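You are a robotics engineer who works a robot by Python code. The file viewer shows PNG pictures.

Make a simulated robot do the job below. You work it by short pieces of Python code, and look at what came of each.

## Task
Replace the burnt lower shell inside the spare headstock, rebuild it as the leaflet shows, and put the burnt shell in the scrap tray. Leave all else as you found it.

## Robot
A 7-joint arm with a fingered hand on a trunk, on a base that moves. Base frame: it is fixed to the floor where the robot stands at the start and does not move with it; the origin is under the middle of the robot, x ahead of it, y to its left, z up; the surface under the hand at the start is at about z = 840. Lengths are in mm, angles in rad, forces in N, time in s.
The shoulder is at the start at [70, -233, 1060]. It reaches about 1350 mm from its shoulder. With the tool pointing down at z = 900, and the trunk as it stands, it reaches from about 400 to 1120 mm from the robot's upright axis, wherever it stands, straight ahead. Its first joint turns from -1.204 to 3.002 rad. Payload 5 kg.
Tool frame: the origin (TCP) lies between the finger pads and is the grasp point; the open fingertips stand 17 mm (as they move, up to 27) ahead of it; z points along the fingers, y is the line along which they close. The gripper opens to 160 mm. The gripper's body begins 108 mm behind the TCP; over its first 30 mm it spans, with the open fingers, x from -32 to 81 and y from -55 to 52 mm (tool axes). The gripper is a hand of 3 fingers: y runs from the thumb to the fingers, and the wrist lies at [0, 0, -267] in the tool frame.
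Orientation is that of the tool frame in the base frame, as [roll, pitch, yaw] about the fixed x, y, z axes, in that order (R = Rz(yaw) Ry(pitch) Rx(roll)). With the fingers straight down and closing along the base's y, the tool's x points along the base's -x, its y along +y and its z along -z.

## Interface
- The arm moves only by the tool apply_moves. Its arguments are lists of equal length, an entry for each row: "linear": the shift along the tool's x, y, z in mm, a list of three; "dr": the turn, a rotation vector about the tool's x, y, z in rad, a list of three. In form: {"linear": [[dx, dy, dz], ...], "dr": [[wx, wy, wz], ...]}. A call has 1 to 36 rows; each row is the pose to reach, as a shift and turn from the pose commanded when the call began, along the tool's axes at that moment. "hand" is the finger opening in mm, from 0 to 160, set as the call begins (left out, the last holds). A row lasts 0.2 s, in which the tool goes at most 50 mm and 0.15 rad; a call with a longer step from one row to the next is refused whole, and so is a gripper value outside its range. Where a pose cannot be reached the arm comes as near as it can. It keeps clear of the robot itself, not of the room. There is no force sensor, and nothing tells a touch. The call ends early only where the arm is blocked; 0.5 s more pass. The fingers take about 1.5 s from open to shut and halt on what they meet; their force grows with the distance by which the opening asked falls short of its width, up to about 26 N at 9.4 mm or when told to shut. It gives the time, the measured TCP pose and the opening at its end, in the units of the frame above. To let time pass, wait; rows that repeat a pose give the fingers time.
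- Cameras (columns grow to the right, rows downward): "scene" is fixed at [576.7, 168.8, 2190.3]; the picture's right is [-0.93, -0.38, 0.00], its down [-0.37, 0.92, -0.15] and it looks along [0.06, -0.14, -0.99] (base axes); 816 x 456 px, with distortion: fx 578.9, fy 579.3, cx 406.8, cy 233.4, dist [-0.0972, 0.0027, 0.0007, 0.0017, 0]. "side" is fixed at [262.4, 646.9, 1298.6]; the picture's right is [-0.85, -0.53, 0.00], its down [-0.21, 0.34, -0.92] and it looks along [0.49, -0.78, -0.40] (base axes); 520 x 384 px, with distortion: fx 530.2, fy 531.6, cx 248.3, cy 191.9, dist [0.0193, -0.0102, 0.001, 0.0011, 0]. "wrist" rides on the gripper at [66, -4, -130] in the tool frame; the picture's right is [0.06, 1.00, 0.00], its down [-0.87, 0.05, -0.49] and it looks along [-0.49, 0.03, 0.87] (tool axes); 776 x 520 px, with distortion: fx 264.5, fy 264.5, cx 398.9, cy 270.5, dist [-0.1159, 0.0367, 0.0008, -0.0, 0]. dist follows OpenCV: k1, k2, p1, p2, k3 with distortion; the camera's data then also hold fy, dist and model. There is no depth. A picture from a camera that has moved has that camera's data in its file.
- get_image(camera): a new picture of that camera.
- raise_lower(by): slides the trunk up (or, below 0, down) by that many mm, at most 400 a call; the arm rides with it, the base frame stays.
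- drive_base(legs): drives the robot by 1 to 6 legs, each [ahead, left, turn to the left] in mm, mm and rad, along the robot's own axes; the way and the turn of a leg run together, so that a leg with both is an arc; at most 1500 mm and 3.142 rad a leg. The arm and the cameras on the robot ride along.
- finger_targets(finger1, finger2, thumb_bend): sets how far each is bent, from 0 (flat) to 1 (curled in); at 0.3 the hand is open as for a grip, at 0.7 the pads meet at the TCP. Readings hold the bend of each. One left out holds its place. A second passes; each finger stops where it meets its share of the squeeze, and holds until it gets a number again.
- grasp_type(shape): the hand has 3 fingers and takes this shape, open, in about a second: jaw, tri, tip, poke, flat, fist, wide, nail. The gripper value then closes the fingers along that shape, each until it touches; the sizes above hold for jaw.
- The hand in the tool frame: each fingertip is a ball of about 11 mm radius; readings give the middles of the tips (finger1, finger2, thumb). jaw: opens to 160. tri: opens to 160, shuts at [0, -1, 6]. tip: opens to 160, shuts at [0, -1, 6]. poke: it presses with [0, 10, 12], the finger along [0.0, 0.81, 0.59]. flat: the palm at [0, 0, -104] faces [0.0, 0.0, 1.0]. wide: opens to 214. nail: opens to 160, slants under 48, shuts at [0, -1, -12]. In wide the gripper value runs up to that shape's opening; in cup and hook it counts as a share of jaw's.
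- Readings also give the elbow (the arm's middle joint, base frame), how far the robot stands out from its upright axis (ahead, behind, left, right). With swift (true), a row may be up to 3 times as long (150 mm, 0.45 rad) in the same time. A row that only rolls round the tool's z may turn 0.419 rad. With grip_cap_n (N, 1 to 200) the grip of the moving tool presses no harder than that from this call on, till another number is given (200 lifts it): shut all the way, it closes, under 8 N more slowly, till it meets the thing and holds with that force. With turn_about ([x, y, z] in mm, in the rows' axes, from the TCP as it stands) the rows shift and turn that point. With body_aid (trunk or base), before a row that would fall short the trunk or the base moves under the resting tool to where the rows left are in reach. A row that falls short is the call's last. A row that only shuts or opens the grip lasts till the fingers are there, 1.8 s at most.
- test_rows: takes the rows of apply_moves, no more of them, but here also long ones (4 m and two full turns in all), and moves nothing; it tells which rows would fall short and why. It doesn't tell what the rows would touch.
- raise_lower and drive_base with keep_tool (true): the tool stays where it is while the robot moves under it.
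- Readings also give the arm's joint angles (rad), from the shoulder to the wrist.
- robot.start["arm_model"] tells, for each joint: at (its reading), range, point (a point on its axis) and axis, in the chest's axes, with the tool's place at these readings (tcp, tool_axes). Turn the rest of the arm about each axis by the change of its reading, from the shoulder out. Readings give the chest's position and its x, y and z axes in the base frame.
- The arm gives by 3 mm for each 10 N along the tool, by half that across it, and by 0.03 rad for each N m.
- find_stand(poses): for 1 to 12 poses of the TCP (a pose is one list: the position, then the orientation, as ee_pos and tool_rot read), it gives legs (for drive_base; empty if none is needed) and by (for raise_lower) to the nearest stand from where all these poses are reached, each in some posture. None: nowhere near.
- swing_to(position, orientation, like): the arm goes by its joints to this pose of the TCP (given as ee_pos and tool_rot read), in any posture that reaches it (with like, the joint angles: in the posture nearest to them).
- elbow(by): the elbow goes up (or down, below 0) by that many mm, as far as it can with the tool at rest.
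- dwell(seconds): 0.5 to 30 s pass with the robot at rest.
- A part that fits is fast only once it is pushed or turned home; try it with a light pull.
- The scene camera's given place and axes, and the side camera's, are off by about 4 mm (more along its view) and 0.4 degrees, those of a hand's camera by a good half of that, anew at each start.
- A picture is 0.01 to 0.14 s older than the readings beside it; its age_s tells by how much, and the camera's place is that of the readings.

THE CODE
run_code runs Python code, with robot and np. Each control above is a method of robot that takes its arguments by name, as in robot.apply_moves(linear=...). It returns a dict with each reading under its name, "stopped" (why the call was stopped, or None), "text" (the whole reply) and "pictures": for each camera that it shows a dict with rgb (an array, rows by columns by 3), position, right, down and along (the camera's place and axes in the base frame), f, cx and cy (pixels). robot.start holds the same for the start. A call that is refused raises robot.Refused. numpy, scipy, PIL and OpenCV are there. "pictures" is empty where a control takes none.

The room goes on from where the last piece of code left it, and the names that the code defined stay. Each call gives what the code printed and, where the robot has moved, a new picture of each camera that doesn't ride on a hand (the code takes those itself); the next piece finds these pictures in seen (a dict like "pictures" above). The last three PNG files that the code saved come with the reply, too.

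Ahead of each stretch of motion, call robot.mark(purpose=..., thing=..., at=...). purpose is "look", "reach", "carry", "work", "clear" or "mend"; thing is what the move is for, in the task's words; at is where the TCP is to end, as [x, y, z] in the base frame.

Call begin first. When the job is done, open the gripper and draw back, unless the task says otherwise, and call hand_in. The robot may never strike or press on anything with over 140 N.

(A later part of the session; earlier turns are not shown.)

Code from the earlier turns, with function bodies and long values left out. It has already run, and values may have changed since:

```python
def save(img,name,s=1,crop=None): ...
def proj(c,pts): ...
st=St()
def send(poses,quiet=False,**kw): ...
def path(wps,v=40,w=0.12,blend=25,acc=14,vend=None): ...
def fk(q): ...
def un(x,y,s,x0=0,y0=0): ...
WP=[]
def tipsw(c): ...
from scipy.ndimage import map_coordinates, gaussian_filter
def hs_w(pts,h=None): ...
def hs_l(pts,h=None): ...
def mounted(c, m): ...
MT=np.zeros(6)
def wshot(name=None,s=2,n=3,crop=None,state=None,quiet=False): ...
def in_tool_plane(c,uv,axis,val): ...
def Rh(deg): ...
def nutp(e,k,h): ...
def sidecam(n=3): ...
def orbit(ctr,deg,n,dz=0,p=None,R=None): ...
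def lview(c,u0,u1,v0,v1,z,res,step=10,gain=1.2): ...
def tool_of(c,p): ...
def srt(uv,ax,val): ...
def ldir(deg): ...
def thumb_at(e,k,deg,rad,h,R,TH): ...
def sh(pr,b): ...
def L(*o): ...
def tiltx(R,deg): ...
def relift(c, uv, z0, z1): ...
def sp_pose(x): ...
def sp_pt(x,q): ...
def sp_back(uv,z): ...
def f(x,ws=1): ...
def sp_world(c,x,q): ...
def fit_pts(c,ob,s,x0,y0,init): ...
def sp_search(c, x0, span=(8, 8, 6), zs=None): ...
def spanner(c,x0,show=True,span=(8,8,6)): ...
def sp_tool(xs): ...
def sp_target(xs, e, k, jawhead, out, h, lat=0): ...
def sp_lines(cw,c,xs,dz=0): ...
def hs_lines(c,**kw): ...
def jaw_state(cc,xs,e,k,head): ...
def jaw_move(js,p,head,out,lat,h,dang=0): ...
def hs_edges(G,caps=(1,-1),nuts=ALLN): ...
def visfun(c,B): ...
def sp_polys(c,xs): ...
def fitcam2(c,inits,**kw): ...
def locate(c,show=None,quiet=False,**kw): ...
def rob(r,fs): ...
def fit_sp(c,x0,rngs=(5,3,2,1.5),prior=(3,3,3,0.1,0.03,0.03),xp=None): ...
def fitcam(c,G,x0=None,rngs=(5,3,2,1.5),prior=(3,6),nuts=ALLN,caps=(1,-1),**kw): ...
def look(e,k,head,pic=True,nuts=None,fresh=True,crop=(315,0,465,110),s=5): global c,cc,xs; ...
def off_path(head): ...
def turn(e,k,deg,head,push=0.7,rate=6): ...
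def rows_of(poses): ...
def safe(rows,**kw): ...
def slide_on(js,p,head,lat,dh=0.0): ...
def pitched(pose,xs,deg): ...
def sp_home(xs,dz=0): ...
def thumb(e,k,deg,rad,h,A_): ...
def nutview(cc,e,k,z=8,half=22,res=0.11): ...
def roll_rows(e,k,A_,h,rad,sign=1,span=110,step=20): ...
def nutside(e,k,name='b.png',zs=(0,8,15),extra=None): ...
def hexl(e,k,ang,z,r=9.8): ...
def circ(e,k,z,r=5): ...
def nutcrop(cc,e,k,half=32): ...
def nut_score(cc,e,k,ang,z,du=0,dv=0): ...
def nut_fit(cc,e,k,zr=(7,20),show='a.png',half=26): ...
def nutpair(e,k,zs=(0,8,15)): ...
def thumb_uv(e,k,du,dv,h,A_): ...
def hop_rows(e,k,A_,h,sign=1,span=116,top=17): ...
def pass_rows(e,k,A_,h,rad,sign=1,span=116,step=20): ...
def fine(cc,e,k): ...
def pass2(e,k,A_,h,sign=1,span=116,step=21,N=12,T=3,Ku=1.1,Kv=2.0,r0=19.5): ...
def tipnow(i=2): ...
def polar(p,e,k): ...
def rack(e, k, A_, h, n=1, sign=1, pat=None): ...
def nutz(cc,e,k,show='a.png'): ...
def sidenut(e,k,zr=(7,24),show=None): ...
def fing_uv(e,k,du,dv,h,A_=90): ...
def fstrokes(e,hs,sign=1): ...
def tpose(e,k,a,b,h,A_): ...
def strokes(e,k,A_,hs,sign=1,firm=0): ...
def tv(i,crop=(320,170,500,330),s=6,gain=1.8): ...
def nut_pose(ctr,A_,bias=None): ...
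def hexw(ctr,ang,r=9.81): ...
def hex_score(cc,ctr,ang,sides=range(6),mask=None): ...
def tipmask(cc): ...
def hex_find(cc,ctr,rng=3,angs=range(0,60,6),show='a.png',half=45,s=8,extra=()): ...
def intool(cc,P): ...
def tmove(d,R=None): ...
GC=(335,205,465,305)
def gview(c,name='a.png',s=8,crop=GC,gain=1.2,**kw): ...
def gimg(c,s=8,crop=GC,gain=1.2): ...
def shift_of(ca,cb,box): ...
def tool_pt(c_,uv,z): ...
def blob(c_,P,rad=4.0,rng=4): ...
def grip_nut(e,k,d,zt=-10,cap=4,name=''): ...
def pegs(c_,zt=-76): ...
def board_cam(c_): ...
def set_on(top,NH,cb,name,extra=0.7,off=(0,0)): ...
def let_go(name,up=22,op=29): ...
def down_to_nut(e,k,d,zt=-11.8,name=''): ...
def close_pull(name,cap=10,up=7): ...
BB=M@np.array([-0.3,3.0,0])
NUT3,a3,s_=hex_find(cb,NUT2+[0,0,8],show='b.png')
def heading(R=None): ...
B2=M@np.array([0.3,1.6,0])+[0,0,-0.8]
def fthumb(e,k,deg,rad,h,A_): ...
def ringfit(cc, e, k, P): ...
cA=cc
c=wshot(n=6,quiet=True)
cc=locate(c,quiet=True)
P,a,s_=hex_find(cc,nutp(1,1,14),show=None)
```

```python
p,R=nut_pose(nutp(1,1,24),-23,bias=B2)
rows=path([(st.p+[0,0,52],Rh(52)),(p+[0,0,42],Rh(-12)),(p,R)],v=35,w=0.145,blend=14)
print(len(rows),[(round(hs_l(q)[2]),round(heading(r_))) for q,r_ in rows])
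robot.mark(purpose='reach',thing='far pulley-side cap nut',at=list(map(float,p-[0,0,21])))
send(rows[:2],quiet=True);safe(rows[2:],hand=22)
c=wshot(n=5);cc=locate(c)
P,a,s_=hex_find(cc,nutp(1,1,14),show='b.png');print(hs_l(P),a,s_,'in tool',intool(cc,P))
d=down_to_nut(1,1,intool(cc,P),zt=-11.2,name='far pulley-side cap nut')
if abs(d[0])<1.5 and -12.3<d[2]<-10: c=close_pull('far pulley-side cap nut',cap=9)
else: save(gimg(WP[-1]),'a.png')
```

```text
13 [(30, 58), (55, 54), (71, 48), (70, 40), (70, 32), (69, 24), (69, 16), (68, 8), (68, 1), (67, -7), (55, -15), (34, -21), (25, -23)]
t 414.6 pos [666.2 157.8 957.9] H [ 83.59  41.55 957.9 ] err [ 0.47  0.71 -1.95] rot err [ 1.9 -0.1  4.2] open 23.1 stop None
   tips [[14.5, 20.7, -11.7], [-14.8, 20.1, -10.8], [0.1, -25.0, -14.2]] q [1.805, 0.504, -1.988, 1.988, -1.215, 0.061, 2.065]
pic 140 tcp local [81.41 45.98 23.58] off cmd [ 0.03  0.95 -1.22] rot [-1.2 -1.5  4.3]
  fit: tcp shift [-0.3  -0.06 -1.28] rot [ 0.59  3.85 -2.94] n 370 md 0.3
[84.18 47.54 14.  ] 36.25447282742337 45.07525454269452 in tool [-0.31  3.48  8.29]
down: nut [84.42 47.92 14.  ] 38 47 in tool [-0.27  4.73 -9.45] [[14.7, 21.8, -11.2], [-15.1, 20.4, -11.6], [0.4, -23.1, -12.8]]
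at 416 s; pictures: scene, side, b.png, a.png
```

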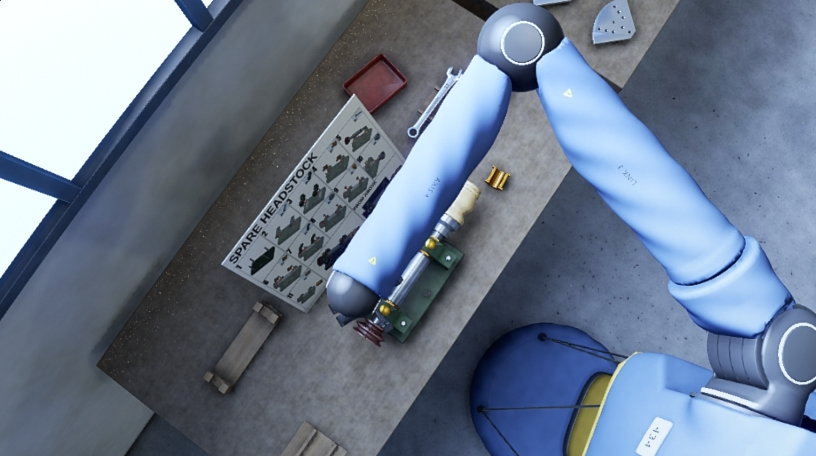

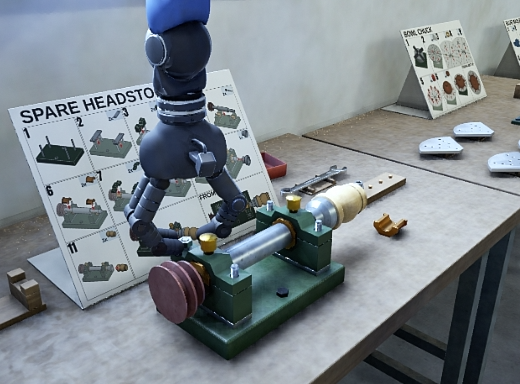

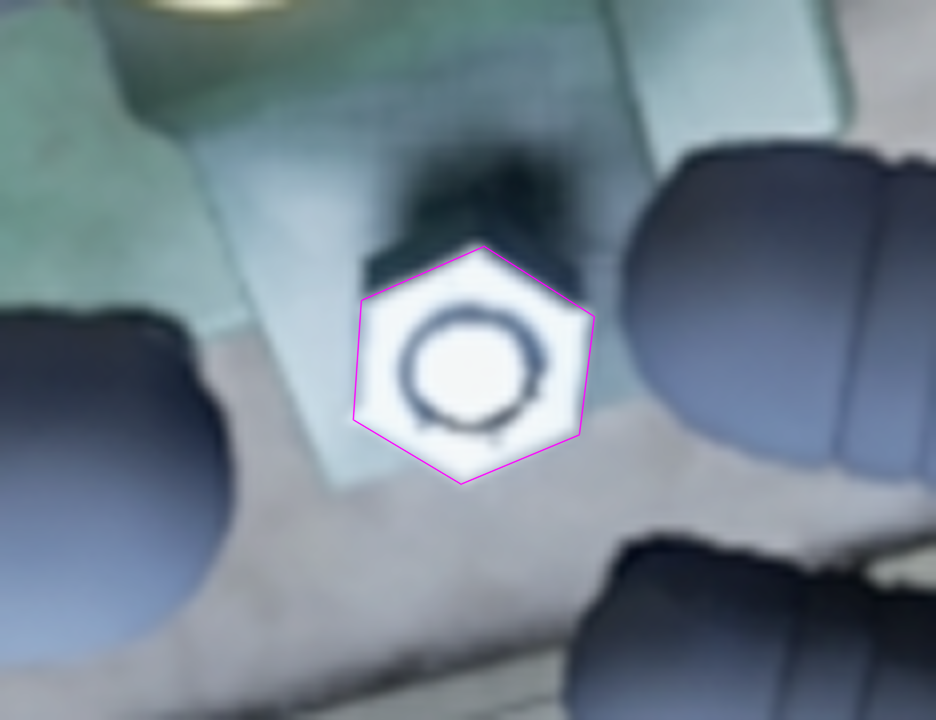

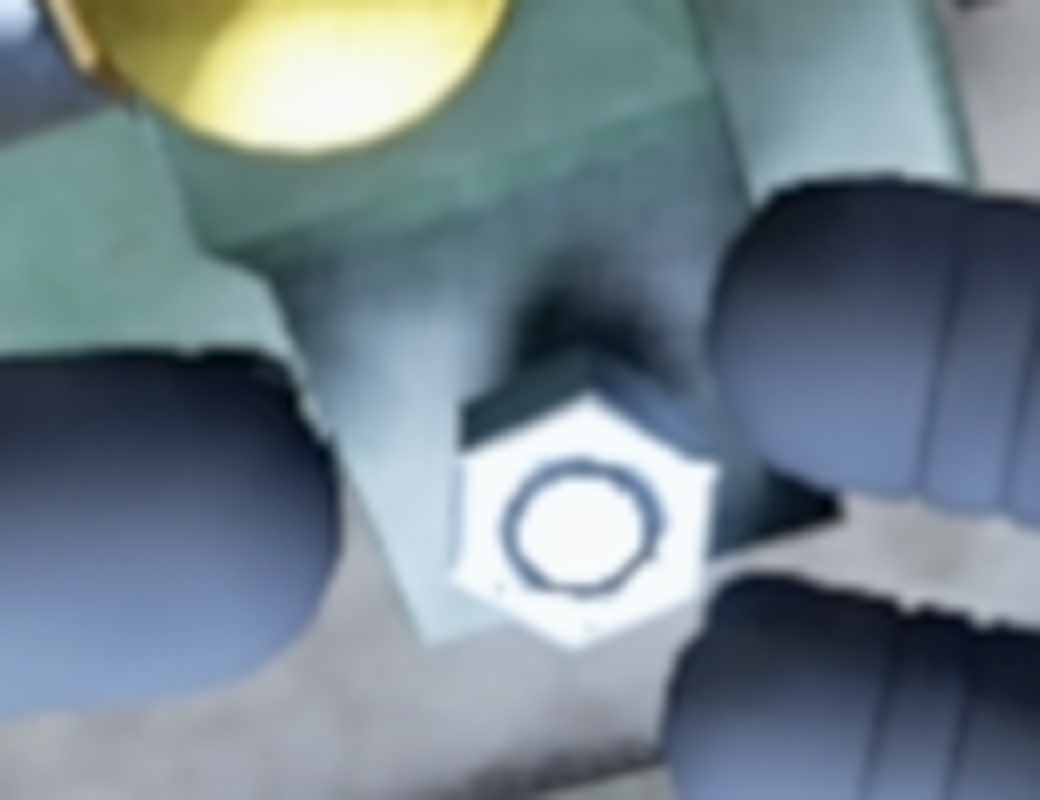

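```python
r=send([tmove([-0.2,1.0,1.9])]*3,hand=0,grip_cap_n=9);c0=c=wshot(n=3,quiet=True);t=np.array(r['fingertips'])
if max(t[0,1],t[1,1])<16.5:
    robot.mark(purpose='work',thing='far pulley-side cap nut',at=list(map(float,st.p+[0,0,7.5])))
    send([tmove([0,0,-2.2]),tmove([0,0,-5]),tmove([0,0,-7.5])]);c=wshot(n=3,quiet=True)
save(np.hstack([gimg(c0,7),gimg(c,7)]),'a.png')
```

```text
t 416.8 pos [667.  157.7 938.3] H [ 83.67  42.35 938.3 ] err [ 0.24 -0.07 -0.55] rot err [ 0.7 -1.7  5.2] open 4.7 stop None
   tips [[15.7, 11.4, -10.7], [-14.8, 12.3, -12.1], [0.2, -16.4, -12.6]] q [1.777, 0.501, -1.997, 1.974, -1.203, 0.033, 2.053]
t 417.9 pos [666.6 157.3 940.5] H [ 83.19  42.05 940.5 ] err [-0.16 -0.47 -5.85] rot err [0.1 1.2 5.2] open 1.4 stop None
   tips [[15.0, 10.6, -11.2], [-15.5, 11.6, -11.6], [0.3, -13.3, -14.2]] q [1.78, 0.503, -1.993, 1.977, -1.21, 0.04, 2.056]
at 418 s; pictures: scene, side, a.png
```

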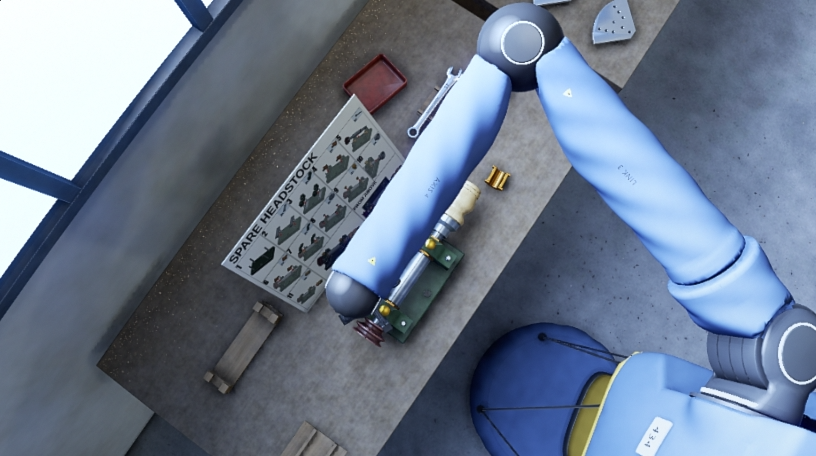

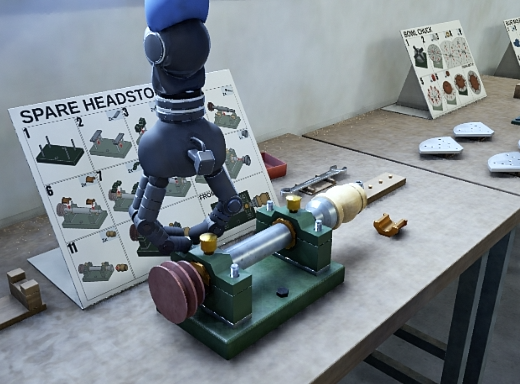

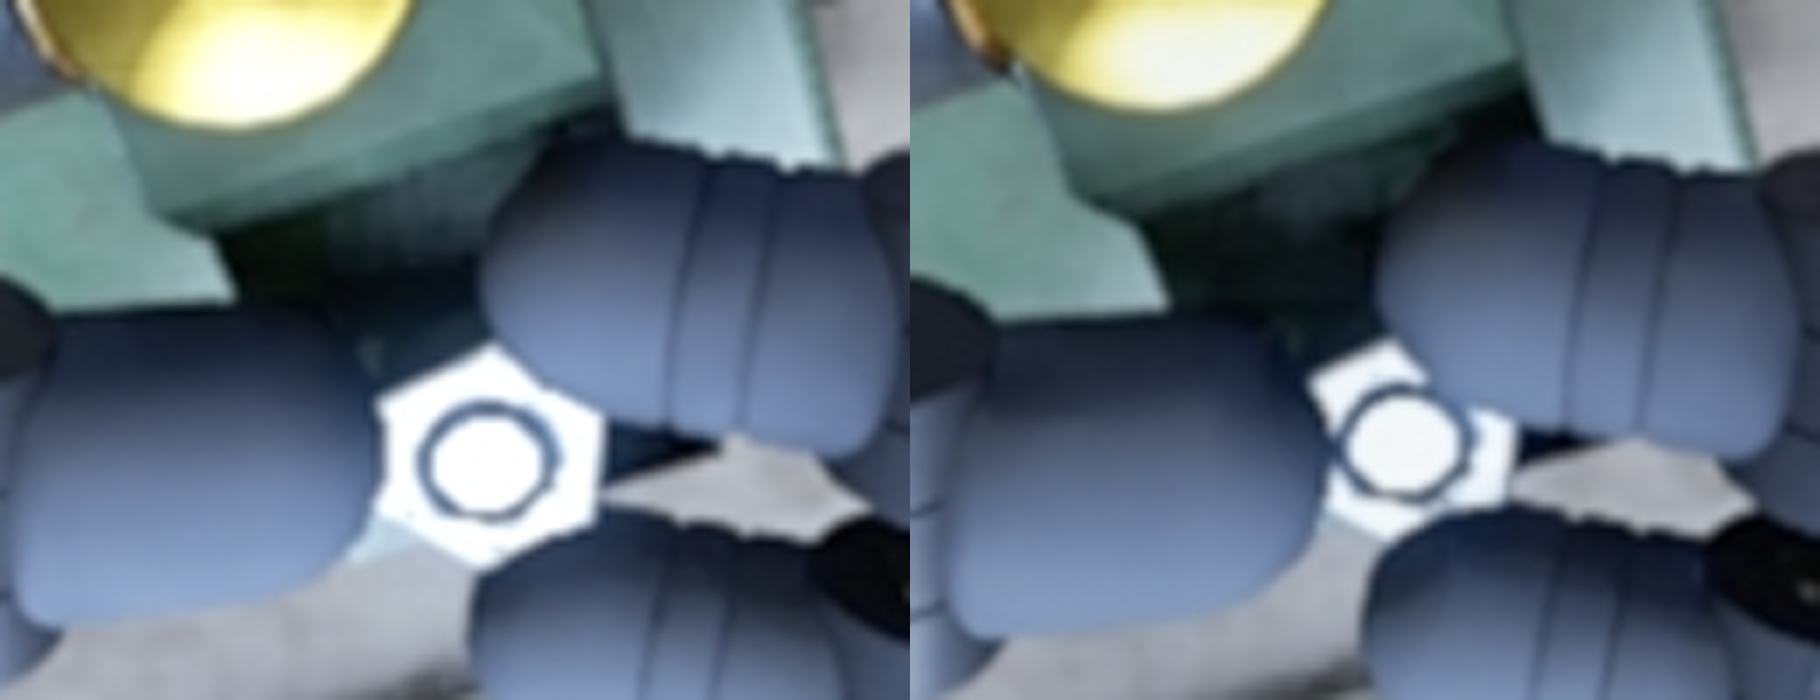

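```python
c0=c
ctr=st.p+st.R@np.array([0,3.8,0])
send(orbit(ctr,17,3))
c=wshot(n=3,quiet=True);cc=locate(c,quiet=True);print(hs_l(cc['tcp']))
save(np.hstack([gimg(c0,7),gimg(c,7)]),'a.png')
save(np.hstack([nutview(q,1,1,14,22,0.08) for q in(locate(c0,quiet=True),cc)]),'b.png')
```

```text
t 418.9 pos [666.8 156.2 941.9] H [ 82.16  42.48 941.9 ] err [-0.96 -1.06 -4.45] rot err [ 1.2 -4.6  2.5] open 0.0 stop None
   tips [[15.5, 9.2, -9.7], [-15.1, 10.8, -9.5], [0.0, -13.6, -12.8]] q [1.806, 0.494, -2.021, 1.979, -1.183, 0.051, 1.765]
[81.74 47.96  7.73]
at 419 s; pictures: scene, side, a.png, b.png
```

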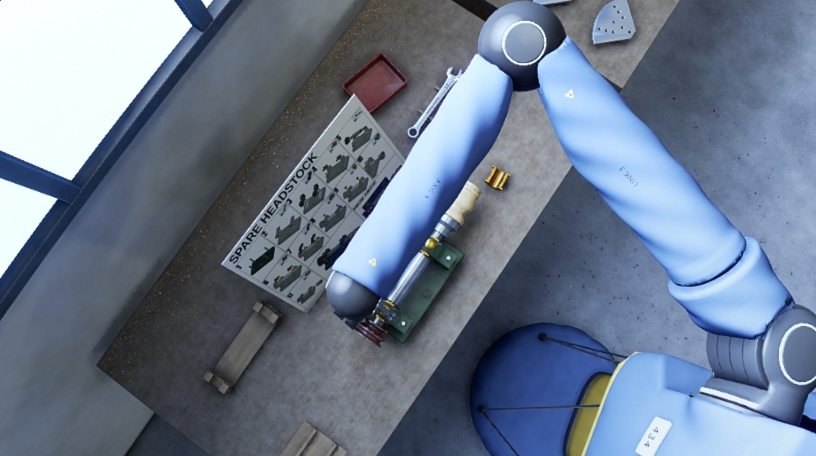

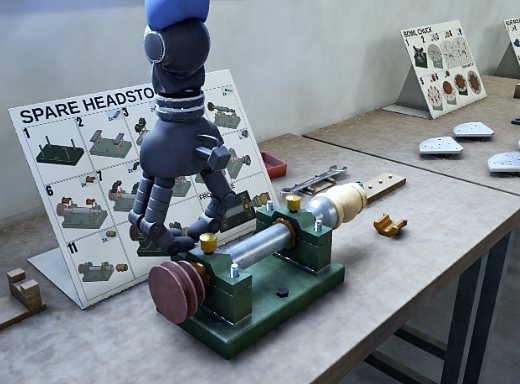

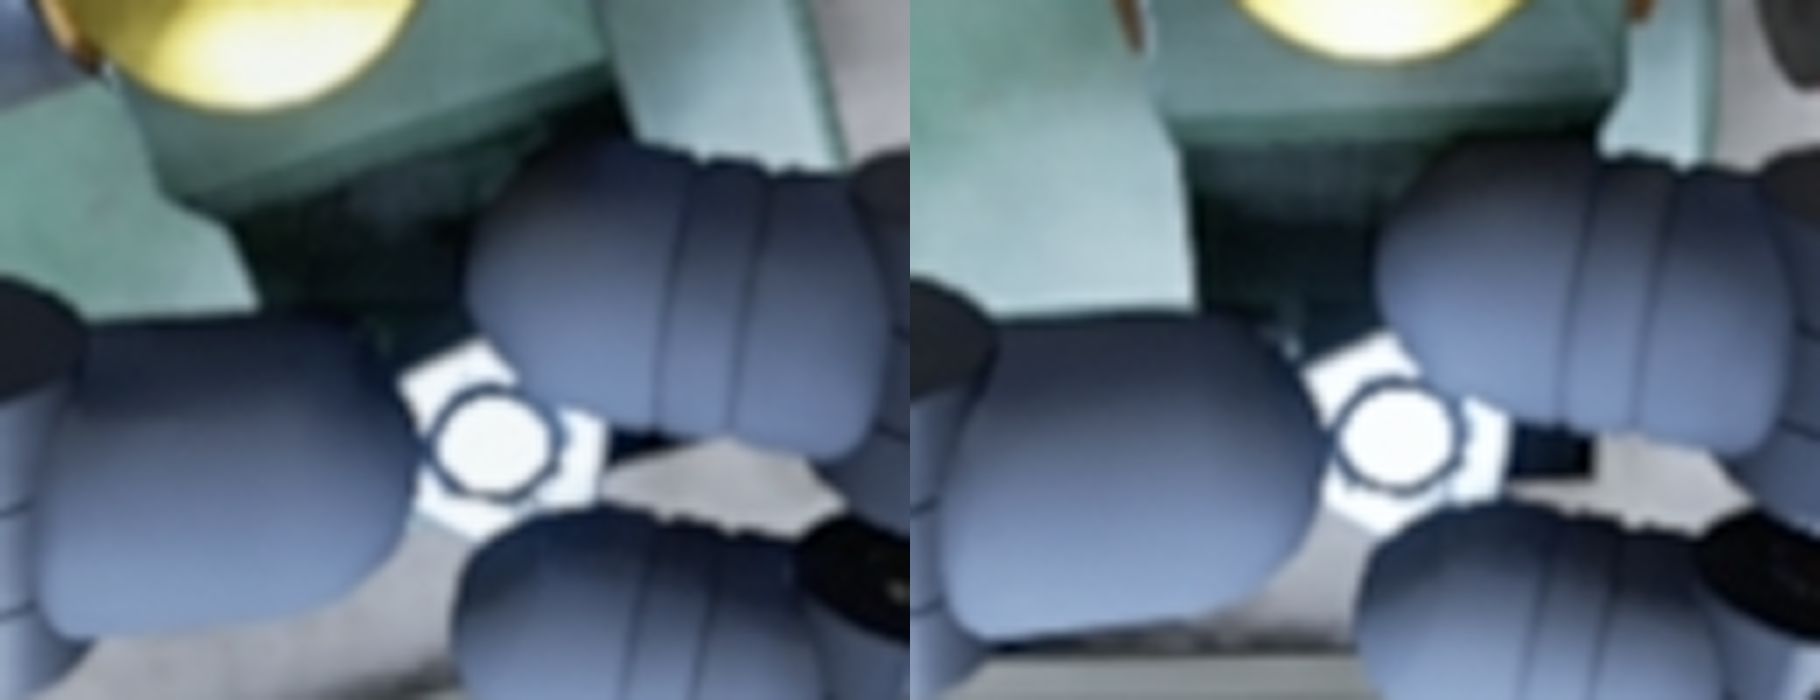

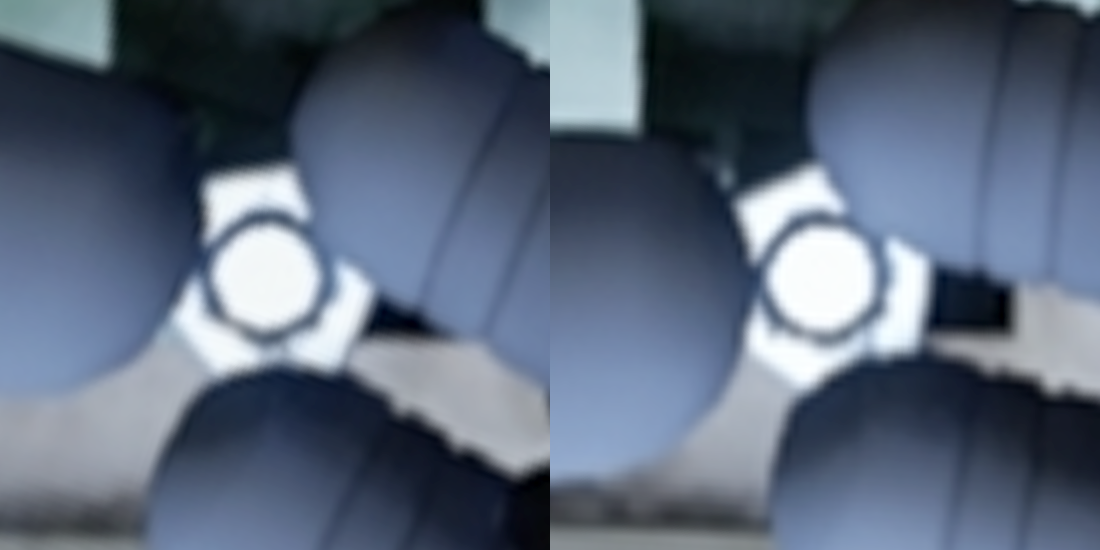

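```python
def nut_at(e,k,z,A_,b=B2): R=Rh(A_);return nutp(e,k,z)-R@np.array([0,3.5,0])-b,R
print(hs_l(st.p),hs_l(nut_at(1,1,8,-6)[0]))
def regrip_turn(cap=9,z=6.0,A0=-42,A1=-6):
    robot.mark(purpose='work',thing='far pulley-side cap nut',at=list(map(float,nut_at(1,1,z+4,A1)[0])))
    h0=heading()
    send([nut_at(1,1,z+1.5,h0),nut_at(1,1,z+1,h0)]+[nut_at(1,1,z,a) for a in np.linspace(h0,A0,6)[1:]],hand=16,quiet=True)
    c0=wshot(n=3,quiet=True);q=locate(c0,quiet=True);P,a,s_=hex_find(q,nutp(1,1,14),show=None);print('nut',round(a),round(s_),intool(q,P),st.last['fingertips'])
    send([(st.p,st.R)]*2,hand=0,grip_cap_n=cap,quiet=True)
    c1=wshot(n=3,quiet=True)
    send([nut_at(1,1,z+3.5,A0)]+[nut_at(1,1,z+4.5,a) for a in np.linspace(A0,A1,6)[1:]])
    c2=wshot(n=3,quiet=True);q2=locate(c2,quiet=True);print(hs_l(q2['tcp']))
    save(np.hstack([gimg(x,6) for x in(c1,c2)]),'a.png')
    save(np.hstack([nutview(x,1,1,14,22,0.08) for x in(q,locate(c1,quiet=True),q2)]),'b.png')
    return c2
c=regrip_turn()
```

```text
[81.98 46.98 11.31] [81.12 46.03  8.8 ]
nut 53 52 [ 0.63  3.91 -7.64] [[14.9, 18.3, -11.5], [-15.4, 19.3, -11.8], [0.0, -19.5, -12.7]]
t 423.7 pos [667.1 154.9 944.6] H [ 80.96  43.06 944.6 ] err [ 0.45 -1.72 -1.75] rot err [4.  0.8 7.5] open 0.5 stop None
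   tips [[15.1, 8.8, -11.7], [-15.2, 8.3, -12.9], [0.1, -13.9, -13.2]] q [1.801, 0.499, -2.016, 1.977, -1.189, 0.054, 1.756]
[79.88 47.99 10.92]
at 424 s; pictures: scene, side, a.png, b.png
```

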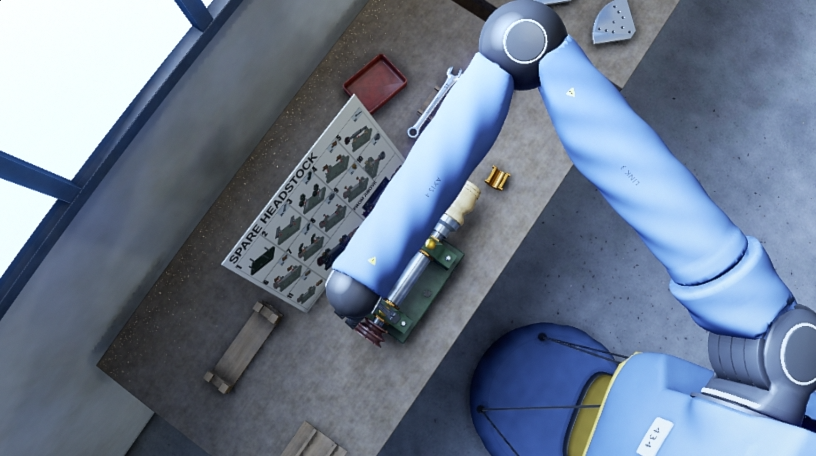

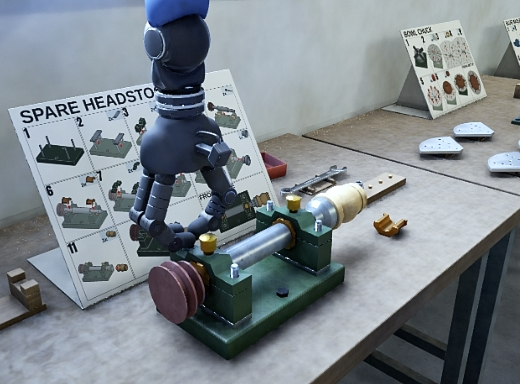

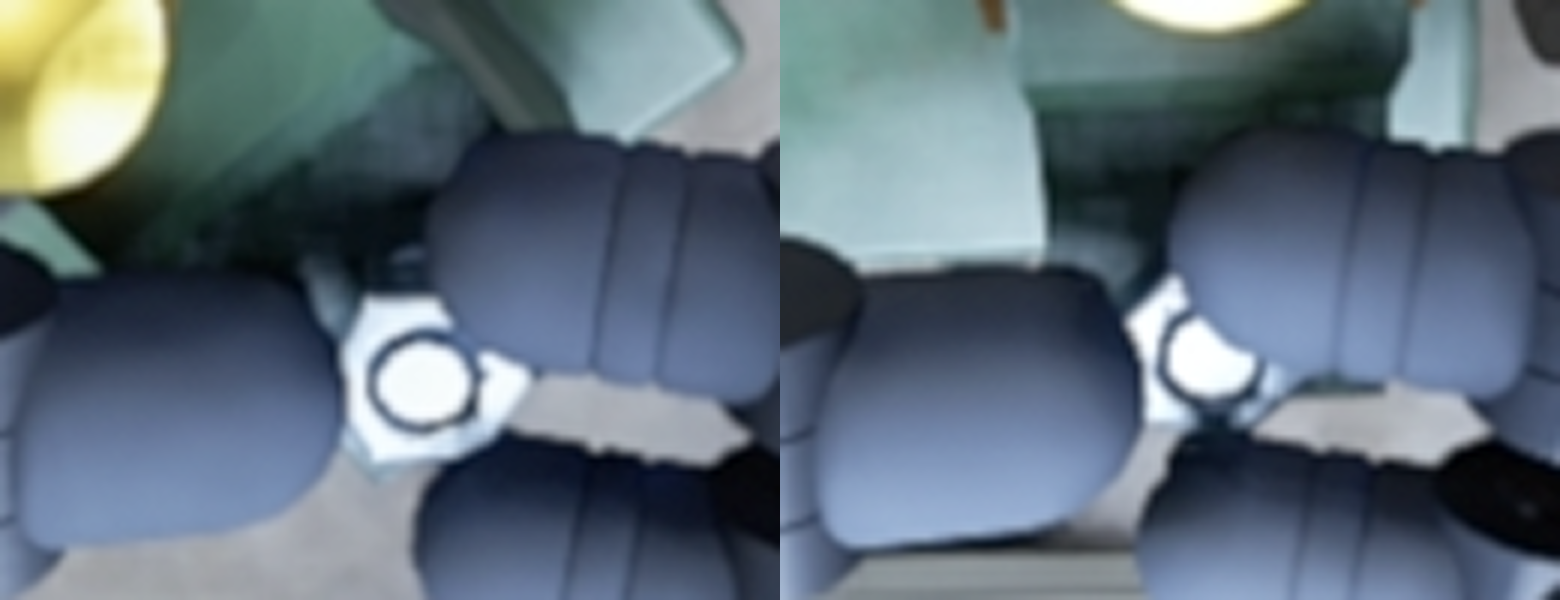

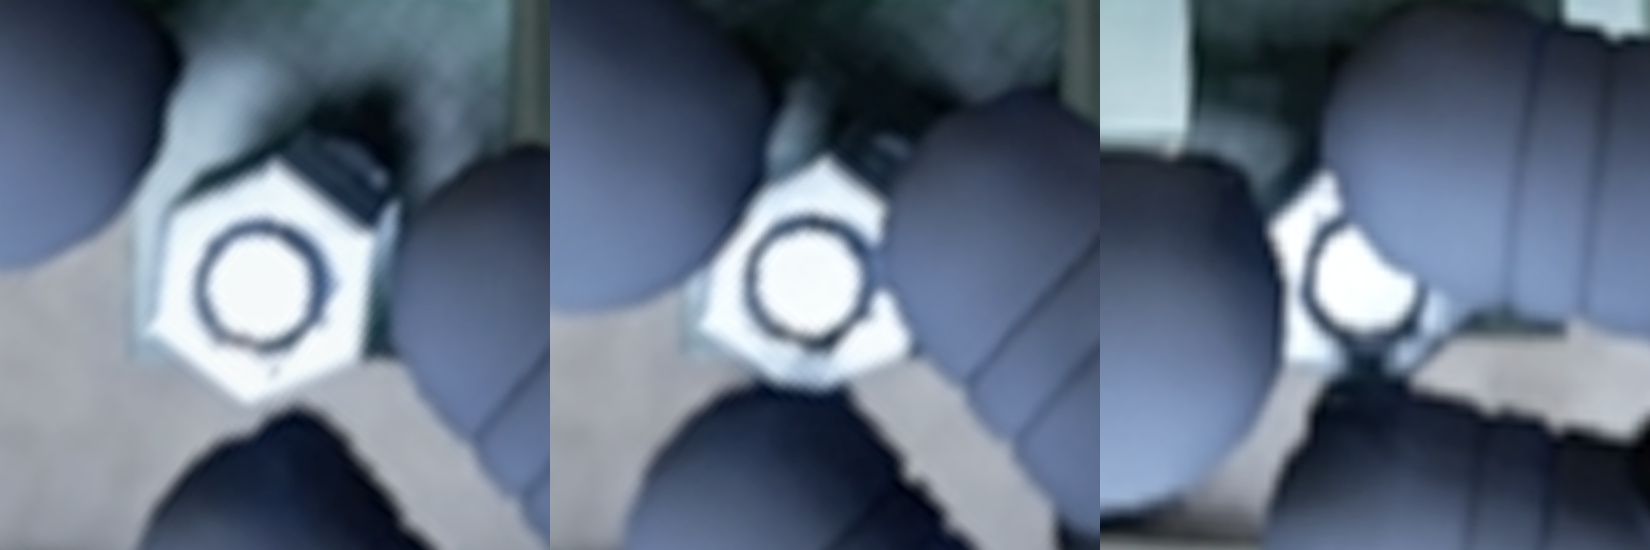

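```python
robot.mark(purpose='work',thing='far pulley-side cap nut',at=list(map(float,nut_at(1,1,3,-34)[0])))
send([nut_at(1,1,10.5,-6),nut_at(1,1,10,-6)]+[nut_at(1,1,z,a) for a,z in zip(np.linspace(-6,-34,5)[1:],(9,7,4.5,2.8))],hand=17,quiet=True)
c=wshot(n=4,quiet=True);cc=locate(c,quiet=True)
P,a,s_=hex_find(cc,nutp(1,1,14));d=intool(cc,P);print('nut',hs_l(P),round(a),round(s_),'in tool',d,hs_l(cc['tcp']),st.last['fingertips'],sidenut(1,1,zr=(10,18)))
save(np.hstack(nutpair(1,1)),'b.png')
```

```text
nut [83.98 48.67 14.  ] 16 51 in tool [ -0.4    3.89 -10.7 ] [81.   46.2   3.29] [[14.4, 19.2, -12.2], [-15.0, 18.6, -12.1], [-0.5, -21.1, -12.8]] (np.float64(15.5), np.float64(14.2), np.float64(69.3))
at 426 s; pictures: scene, side, a.png, b.png
```

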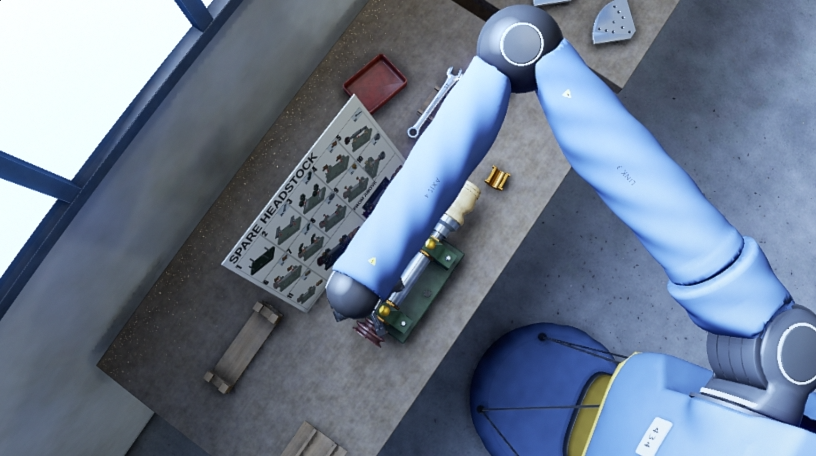

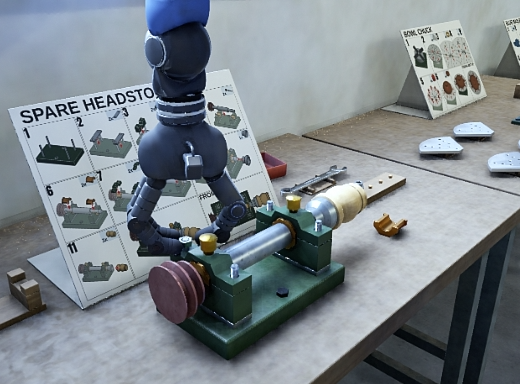

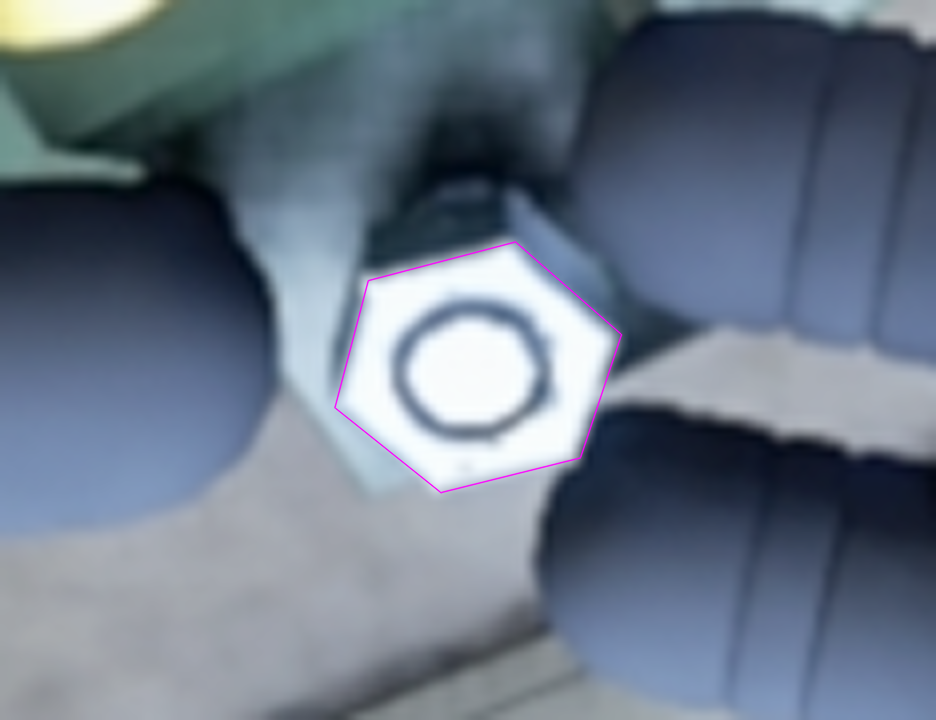

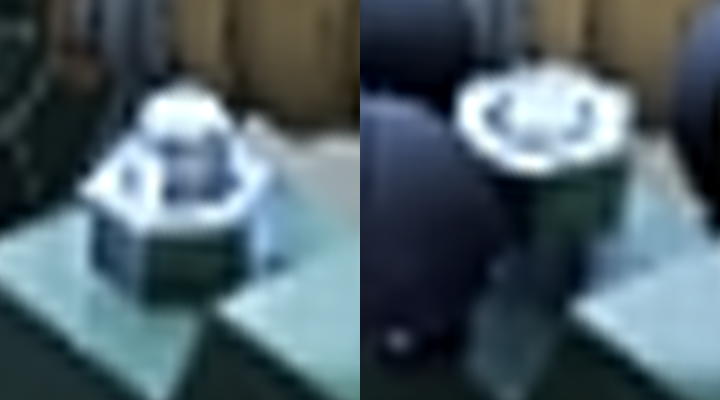

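```python
r=send([tmove([-0.2,0.2,0.4])]*2,hand=0,grip_cap_n=9,quiet=True);c1=wshot(n=3,quiet=True);print(r['fingertips'])
ctr=st.p+st.R@np.array([0,3.7,0]);p1=st.p+[0,0,3.5]
send([(p1,st.R)]+orbit(ctr,27,5,dz=1.5,p=p1))
c=wshot(n=3,quiet=True);cc=locate(c,quiet=True);print(hs_l(cc['tcp']))
save(np.hstack([gimg(x,7) for x in(c1,c)]),'a.png')
save(np.hstack([nutview(x,1,1,14,22,0.08) for x in(locate(c1,quiet=True),cc)]),'b.png')
```

```text
[[14.6, 11.0, -12.5], [-15.1, 13.4, -11.3], [-0.2, -14.8, -14.4]]
t 429.1 pos [667.3 155.2 941.2] H [ 81.29  43.19 941.2 ] err [ 0.35 -1.38 -2.05] rot err [ 1.5 -0.5  4. ] open 3.5 stop None
   tips [[14.6, 11.0, -12.5], [-14.5, 11.0, -12.5], [0.0, -14.2, -13.7]] q [1.799, 0.499, -2.012, 1.976, -1.19, 0.052, 1.775]
[81.21 48.67  7.23]
at 429 s; pictures: scene, side, a.png, b.png
```

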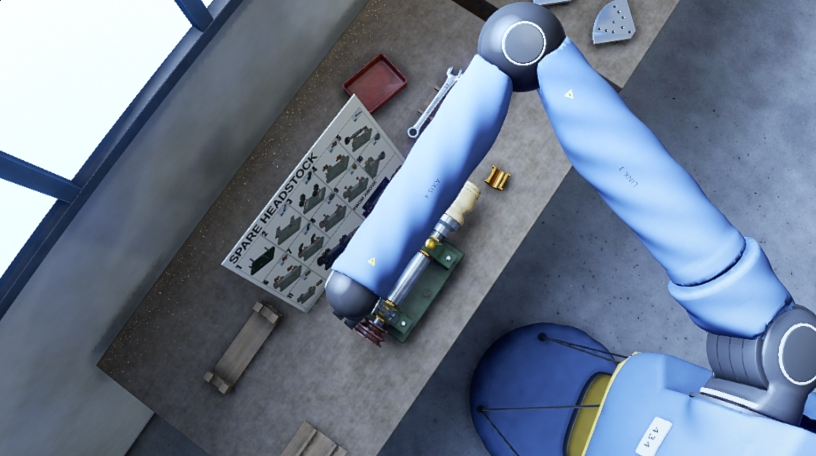

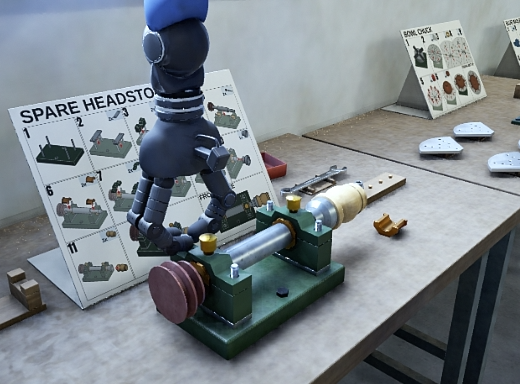

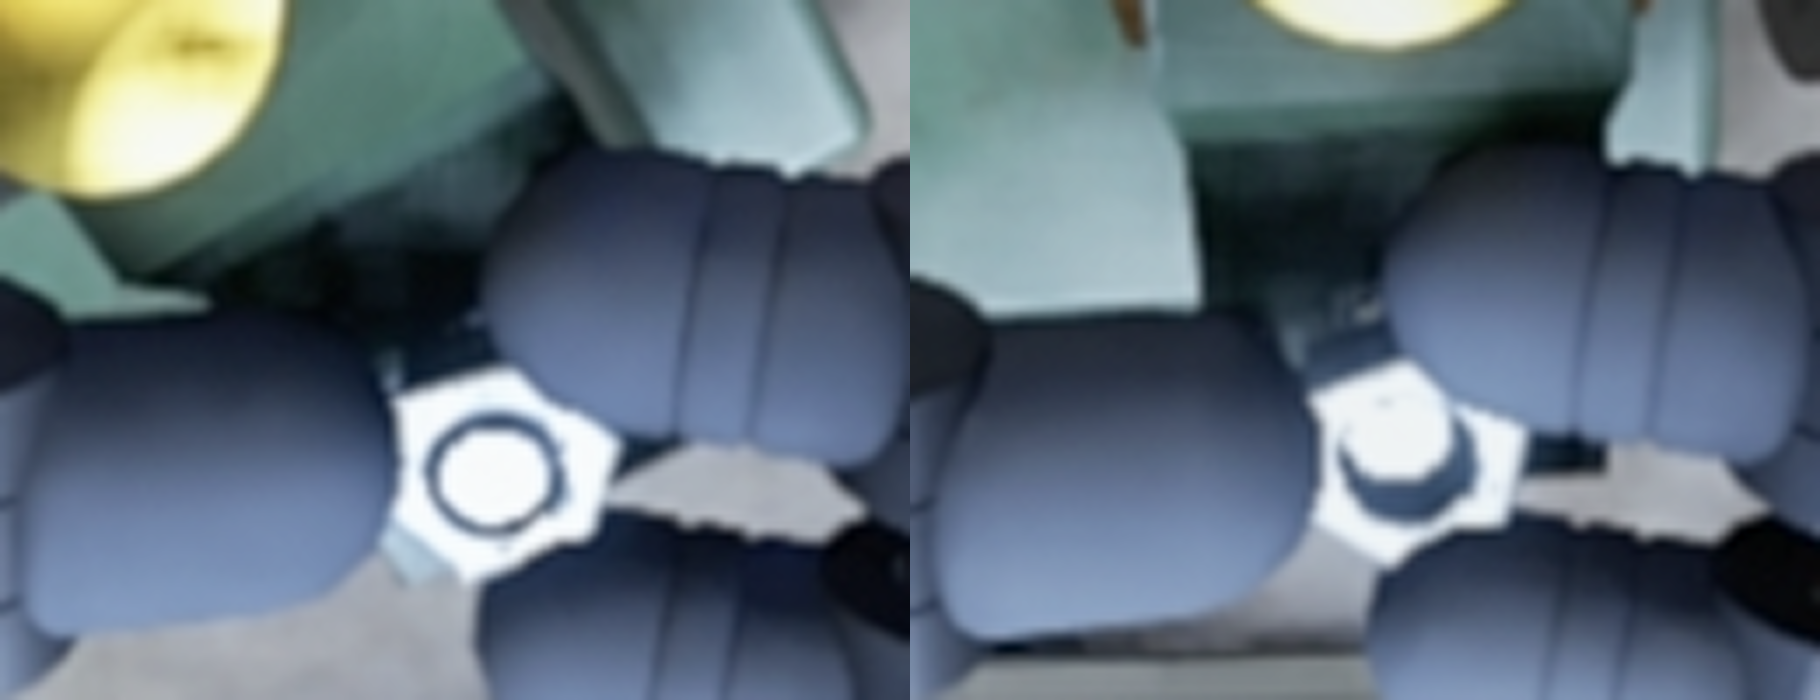

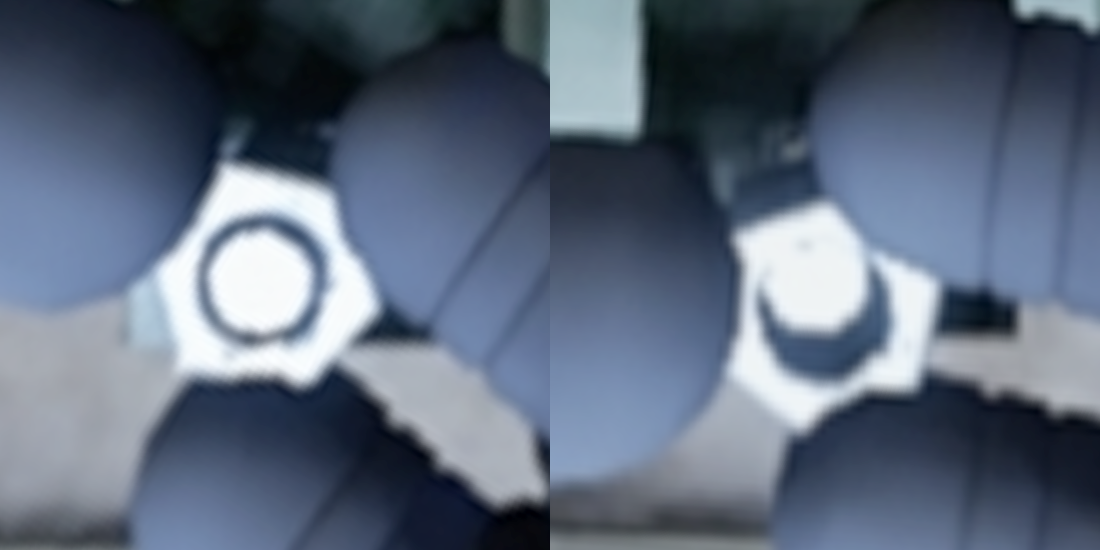

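```python
NH=in_tool_plane(c,un(1410-910,461,7,GC[0],GC[1]),2,-10.0);print(NH)
TOP=hs_w([-395.4,83.4,-56.6])
R=Rh(60);p=TOP+[0,0,8+12]-R@NH-BB
rows=path([(st.p+[0,0,11],st.R,7),(st.p+[0,0,50],Rh(-5),28),(hs_w([-85,58,66]),Rh(20)),(hs_w([-260,72,58]),Rh(45)),(hs_w([-360,80,22]),Rh(58)),(p+[0,0,22],R,35),(p,R,14)],v=45,w=0.13,blend=18,acc=10)
print(len(rows))
robot.mark(purpose='carry',thing='far pulley-side cap nut',at=list(map(float,p-[0,0,12])))
safe(rows,grip_cap_n=4)
c=wshot(n=5);cb=board_cam(c);print('top in tool',intool(cb,TOP))
gview(cb,'b.png',lines=[proj(cb,hexw(NUT3,a3+30))])
```

```text
[  0.11   3.8  -10.  ]
19
t 433.5 pos [ 602.4 -318.6  886.5] H [-395.24   83.32  886.5 ] err [ 1.56 -0.25 -1.95] rot err [-4.   1.5  6.8] open 3.5 stop None
   tips [[14.6, 11.0, -12.5], [-15.1, 12.0, -12.2], [0.0, -14.2, -13.7]] q [1.874, 1.267, -2.203, 1.908, -1.223, -0.035, -0.23]
pic 151 tcp local [-397.2    85.82  -47.77] off cmd [-0.3   2.08 -1.17] rot [-3.2  1.4  7. ]
  board fit: spacing 39.79 dz 0.5 shift [0.17 1.43 0.  ]
top in tool [0.46 4.17 9.34]
at 433 s; pictures: scene, side, b.png
```

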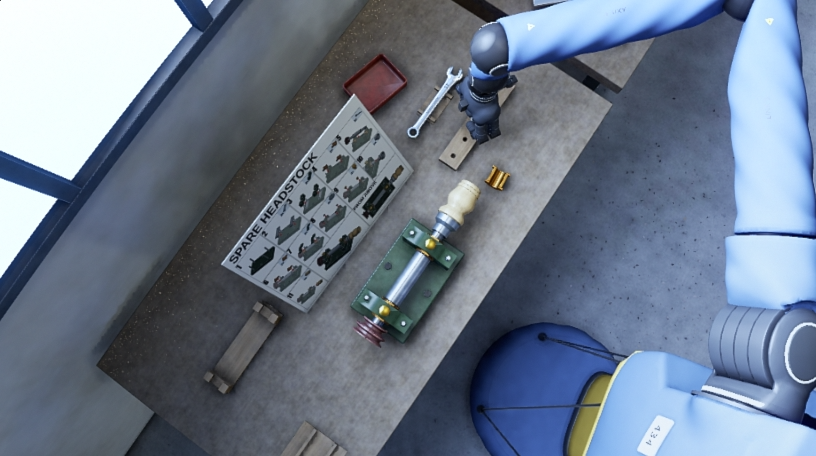

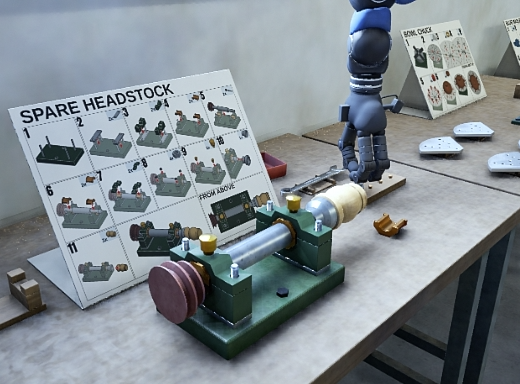

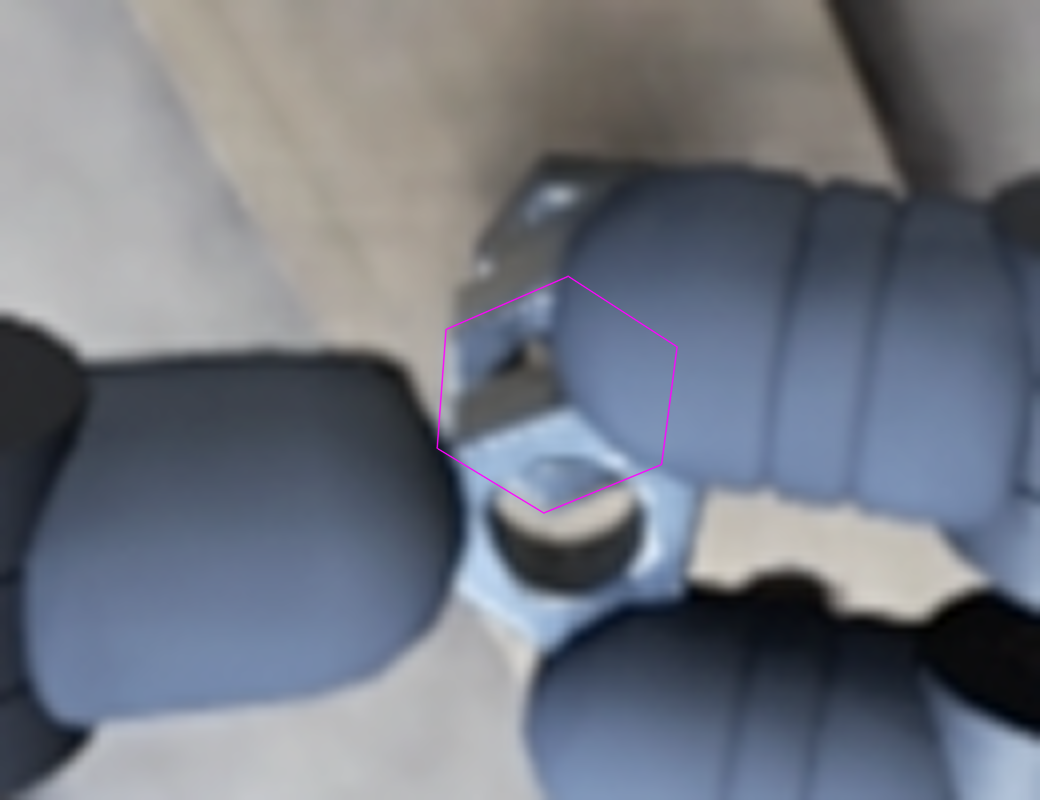

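```python
cb=set_on(TOP,NH,cb,'far pulley-side cap nut',extra=-0.6,off=(-0.2,0.1))
print(np.array(st.last['ee_pos'])-st.p)
d=intool(cb,TOP)-NH-[0,0,8]
if np.hypot(d[0],d[1])<2.2 and d[2]<3.2:
    c=let_go('far pulley-side cap nut',op=27);cb=board_cam(c)
    NUT4,a4,s_=hex_find(cb,TOP+[0,0,8],rng=4,show='a.png');print(hs_l(NUT4),a4,s_)
```

```text
board fit: spacing 39.7 dz 0.69 shift [-1.35  1.08  0.  ]
support top in tool [0.69 3.62 0.68] nut bottom [ 0.11  3.8  -2.  ]
[ 0.61 -0.35  0.99]
  board fit: spacing 39.62 dz 0.99 shift [0.61 0.82 0.  ]
[-395.19   85.57  -48.6 ] 3.581855871565824 35.29908116467854
at 437 s; pictures: scene, side, b.png, a.png
```

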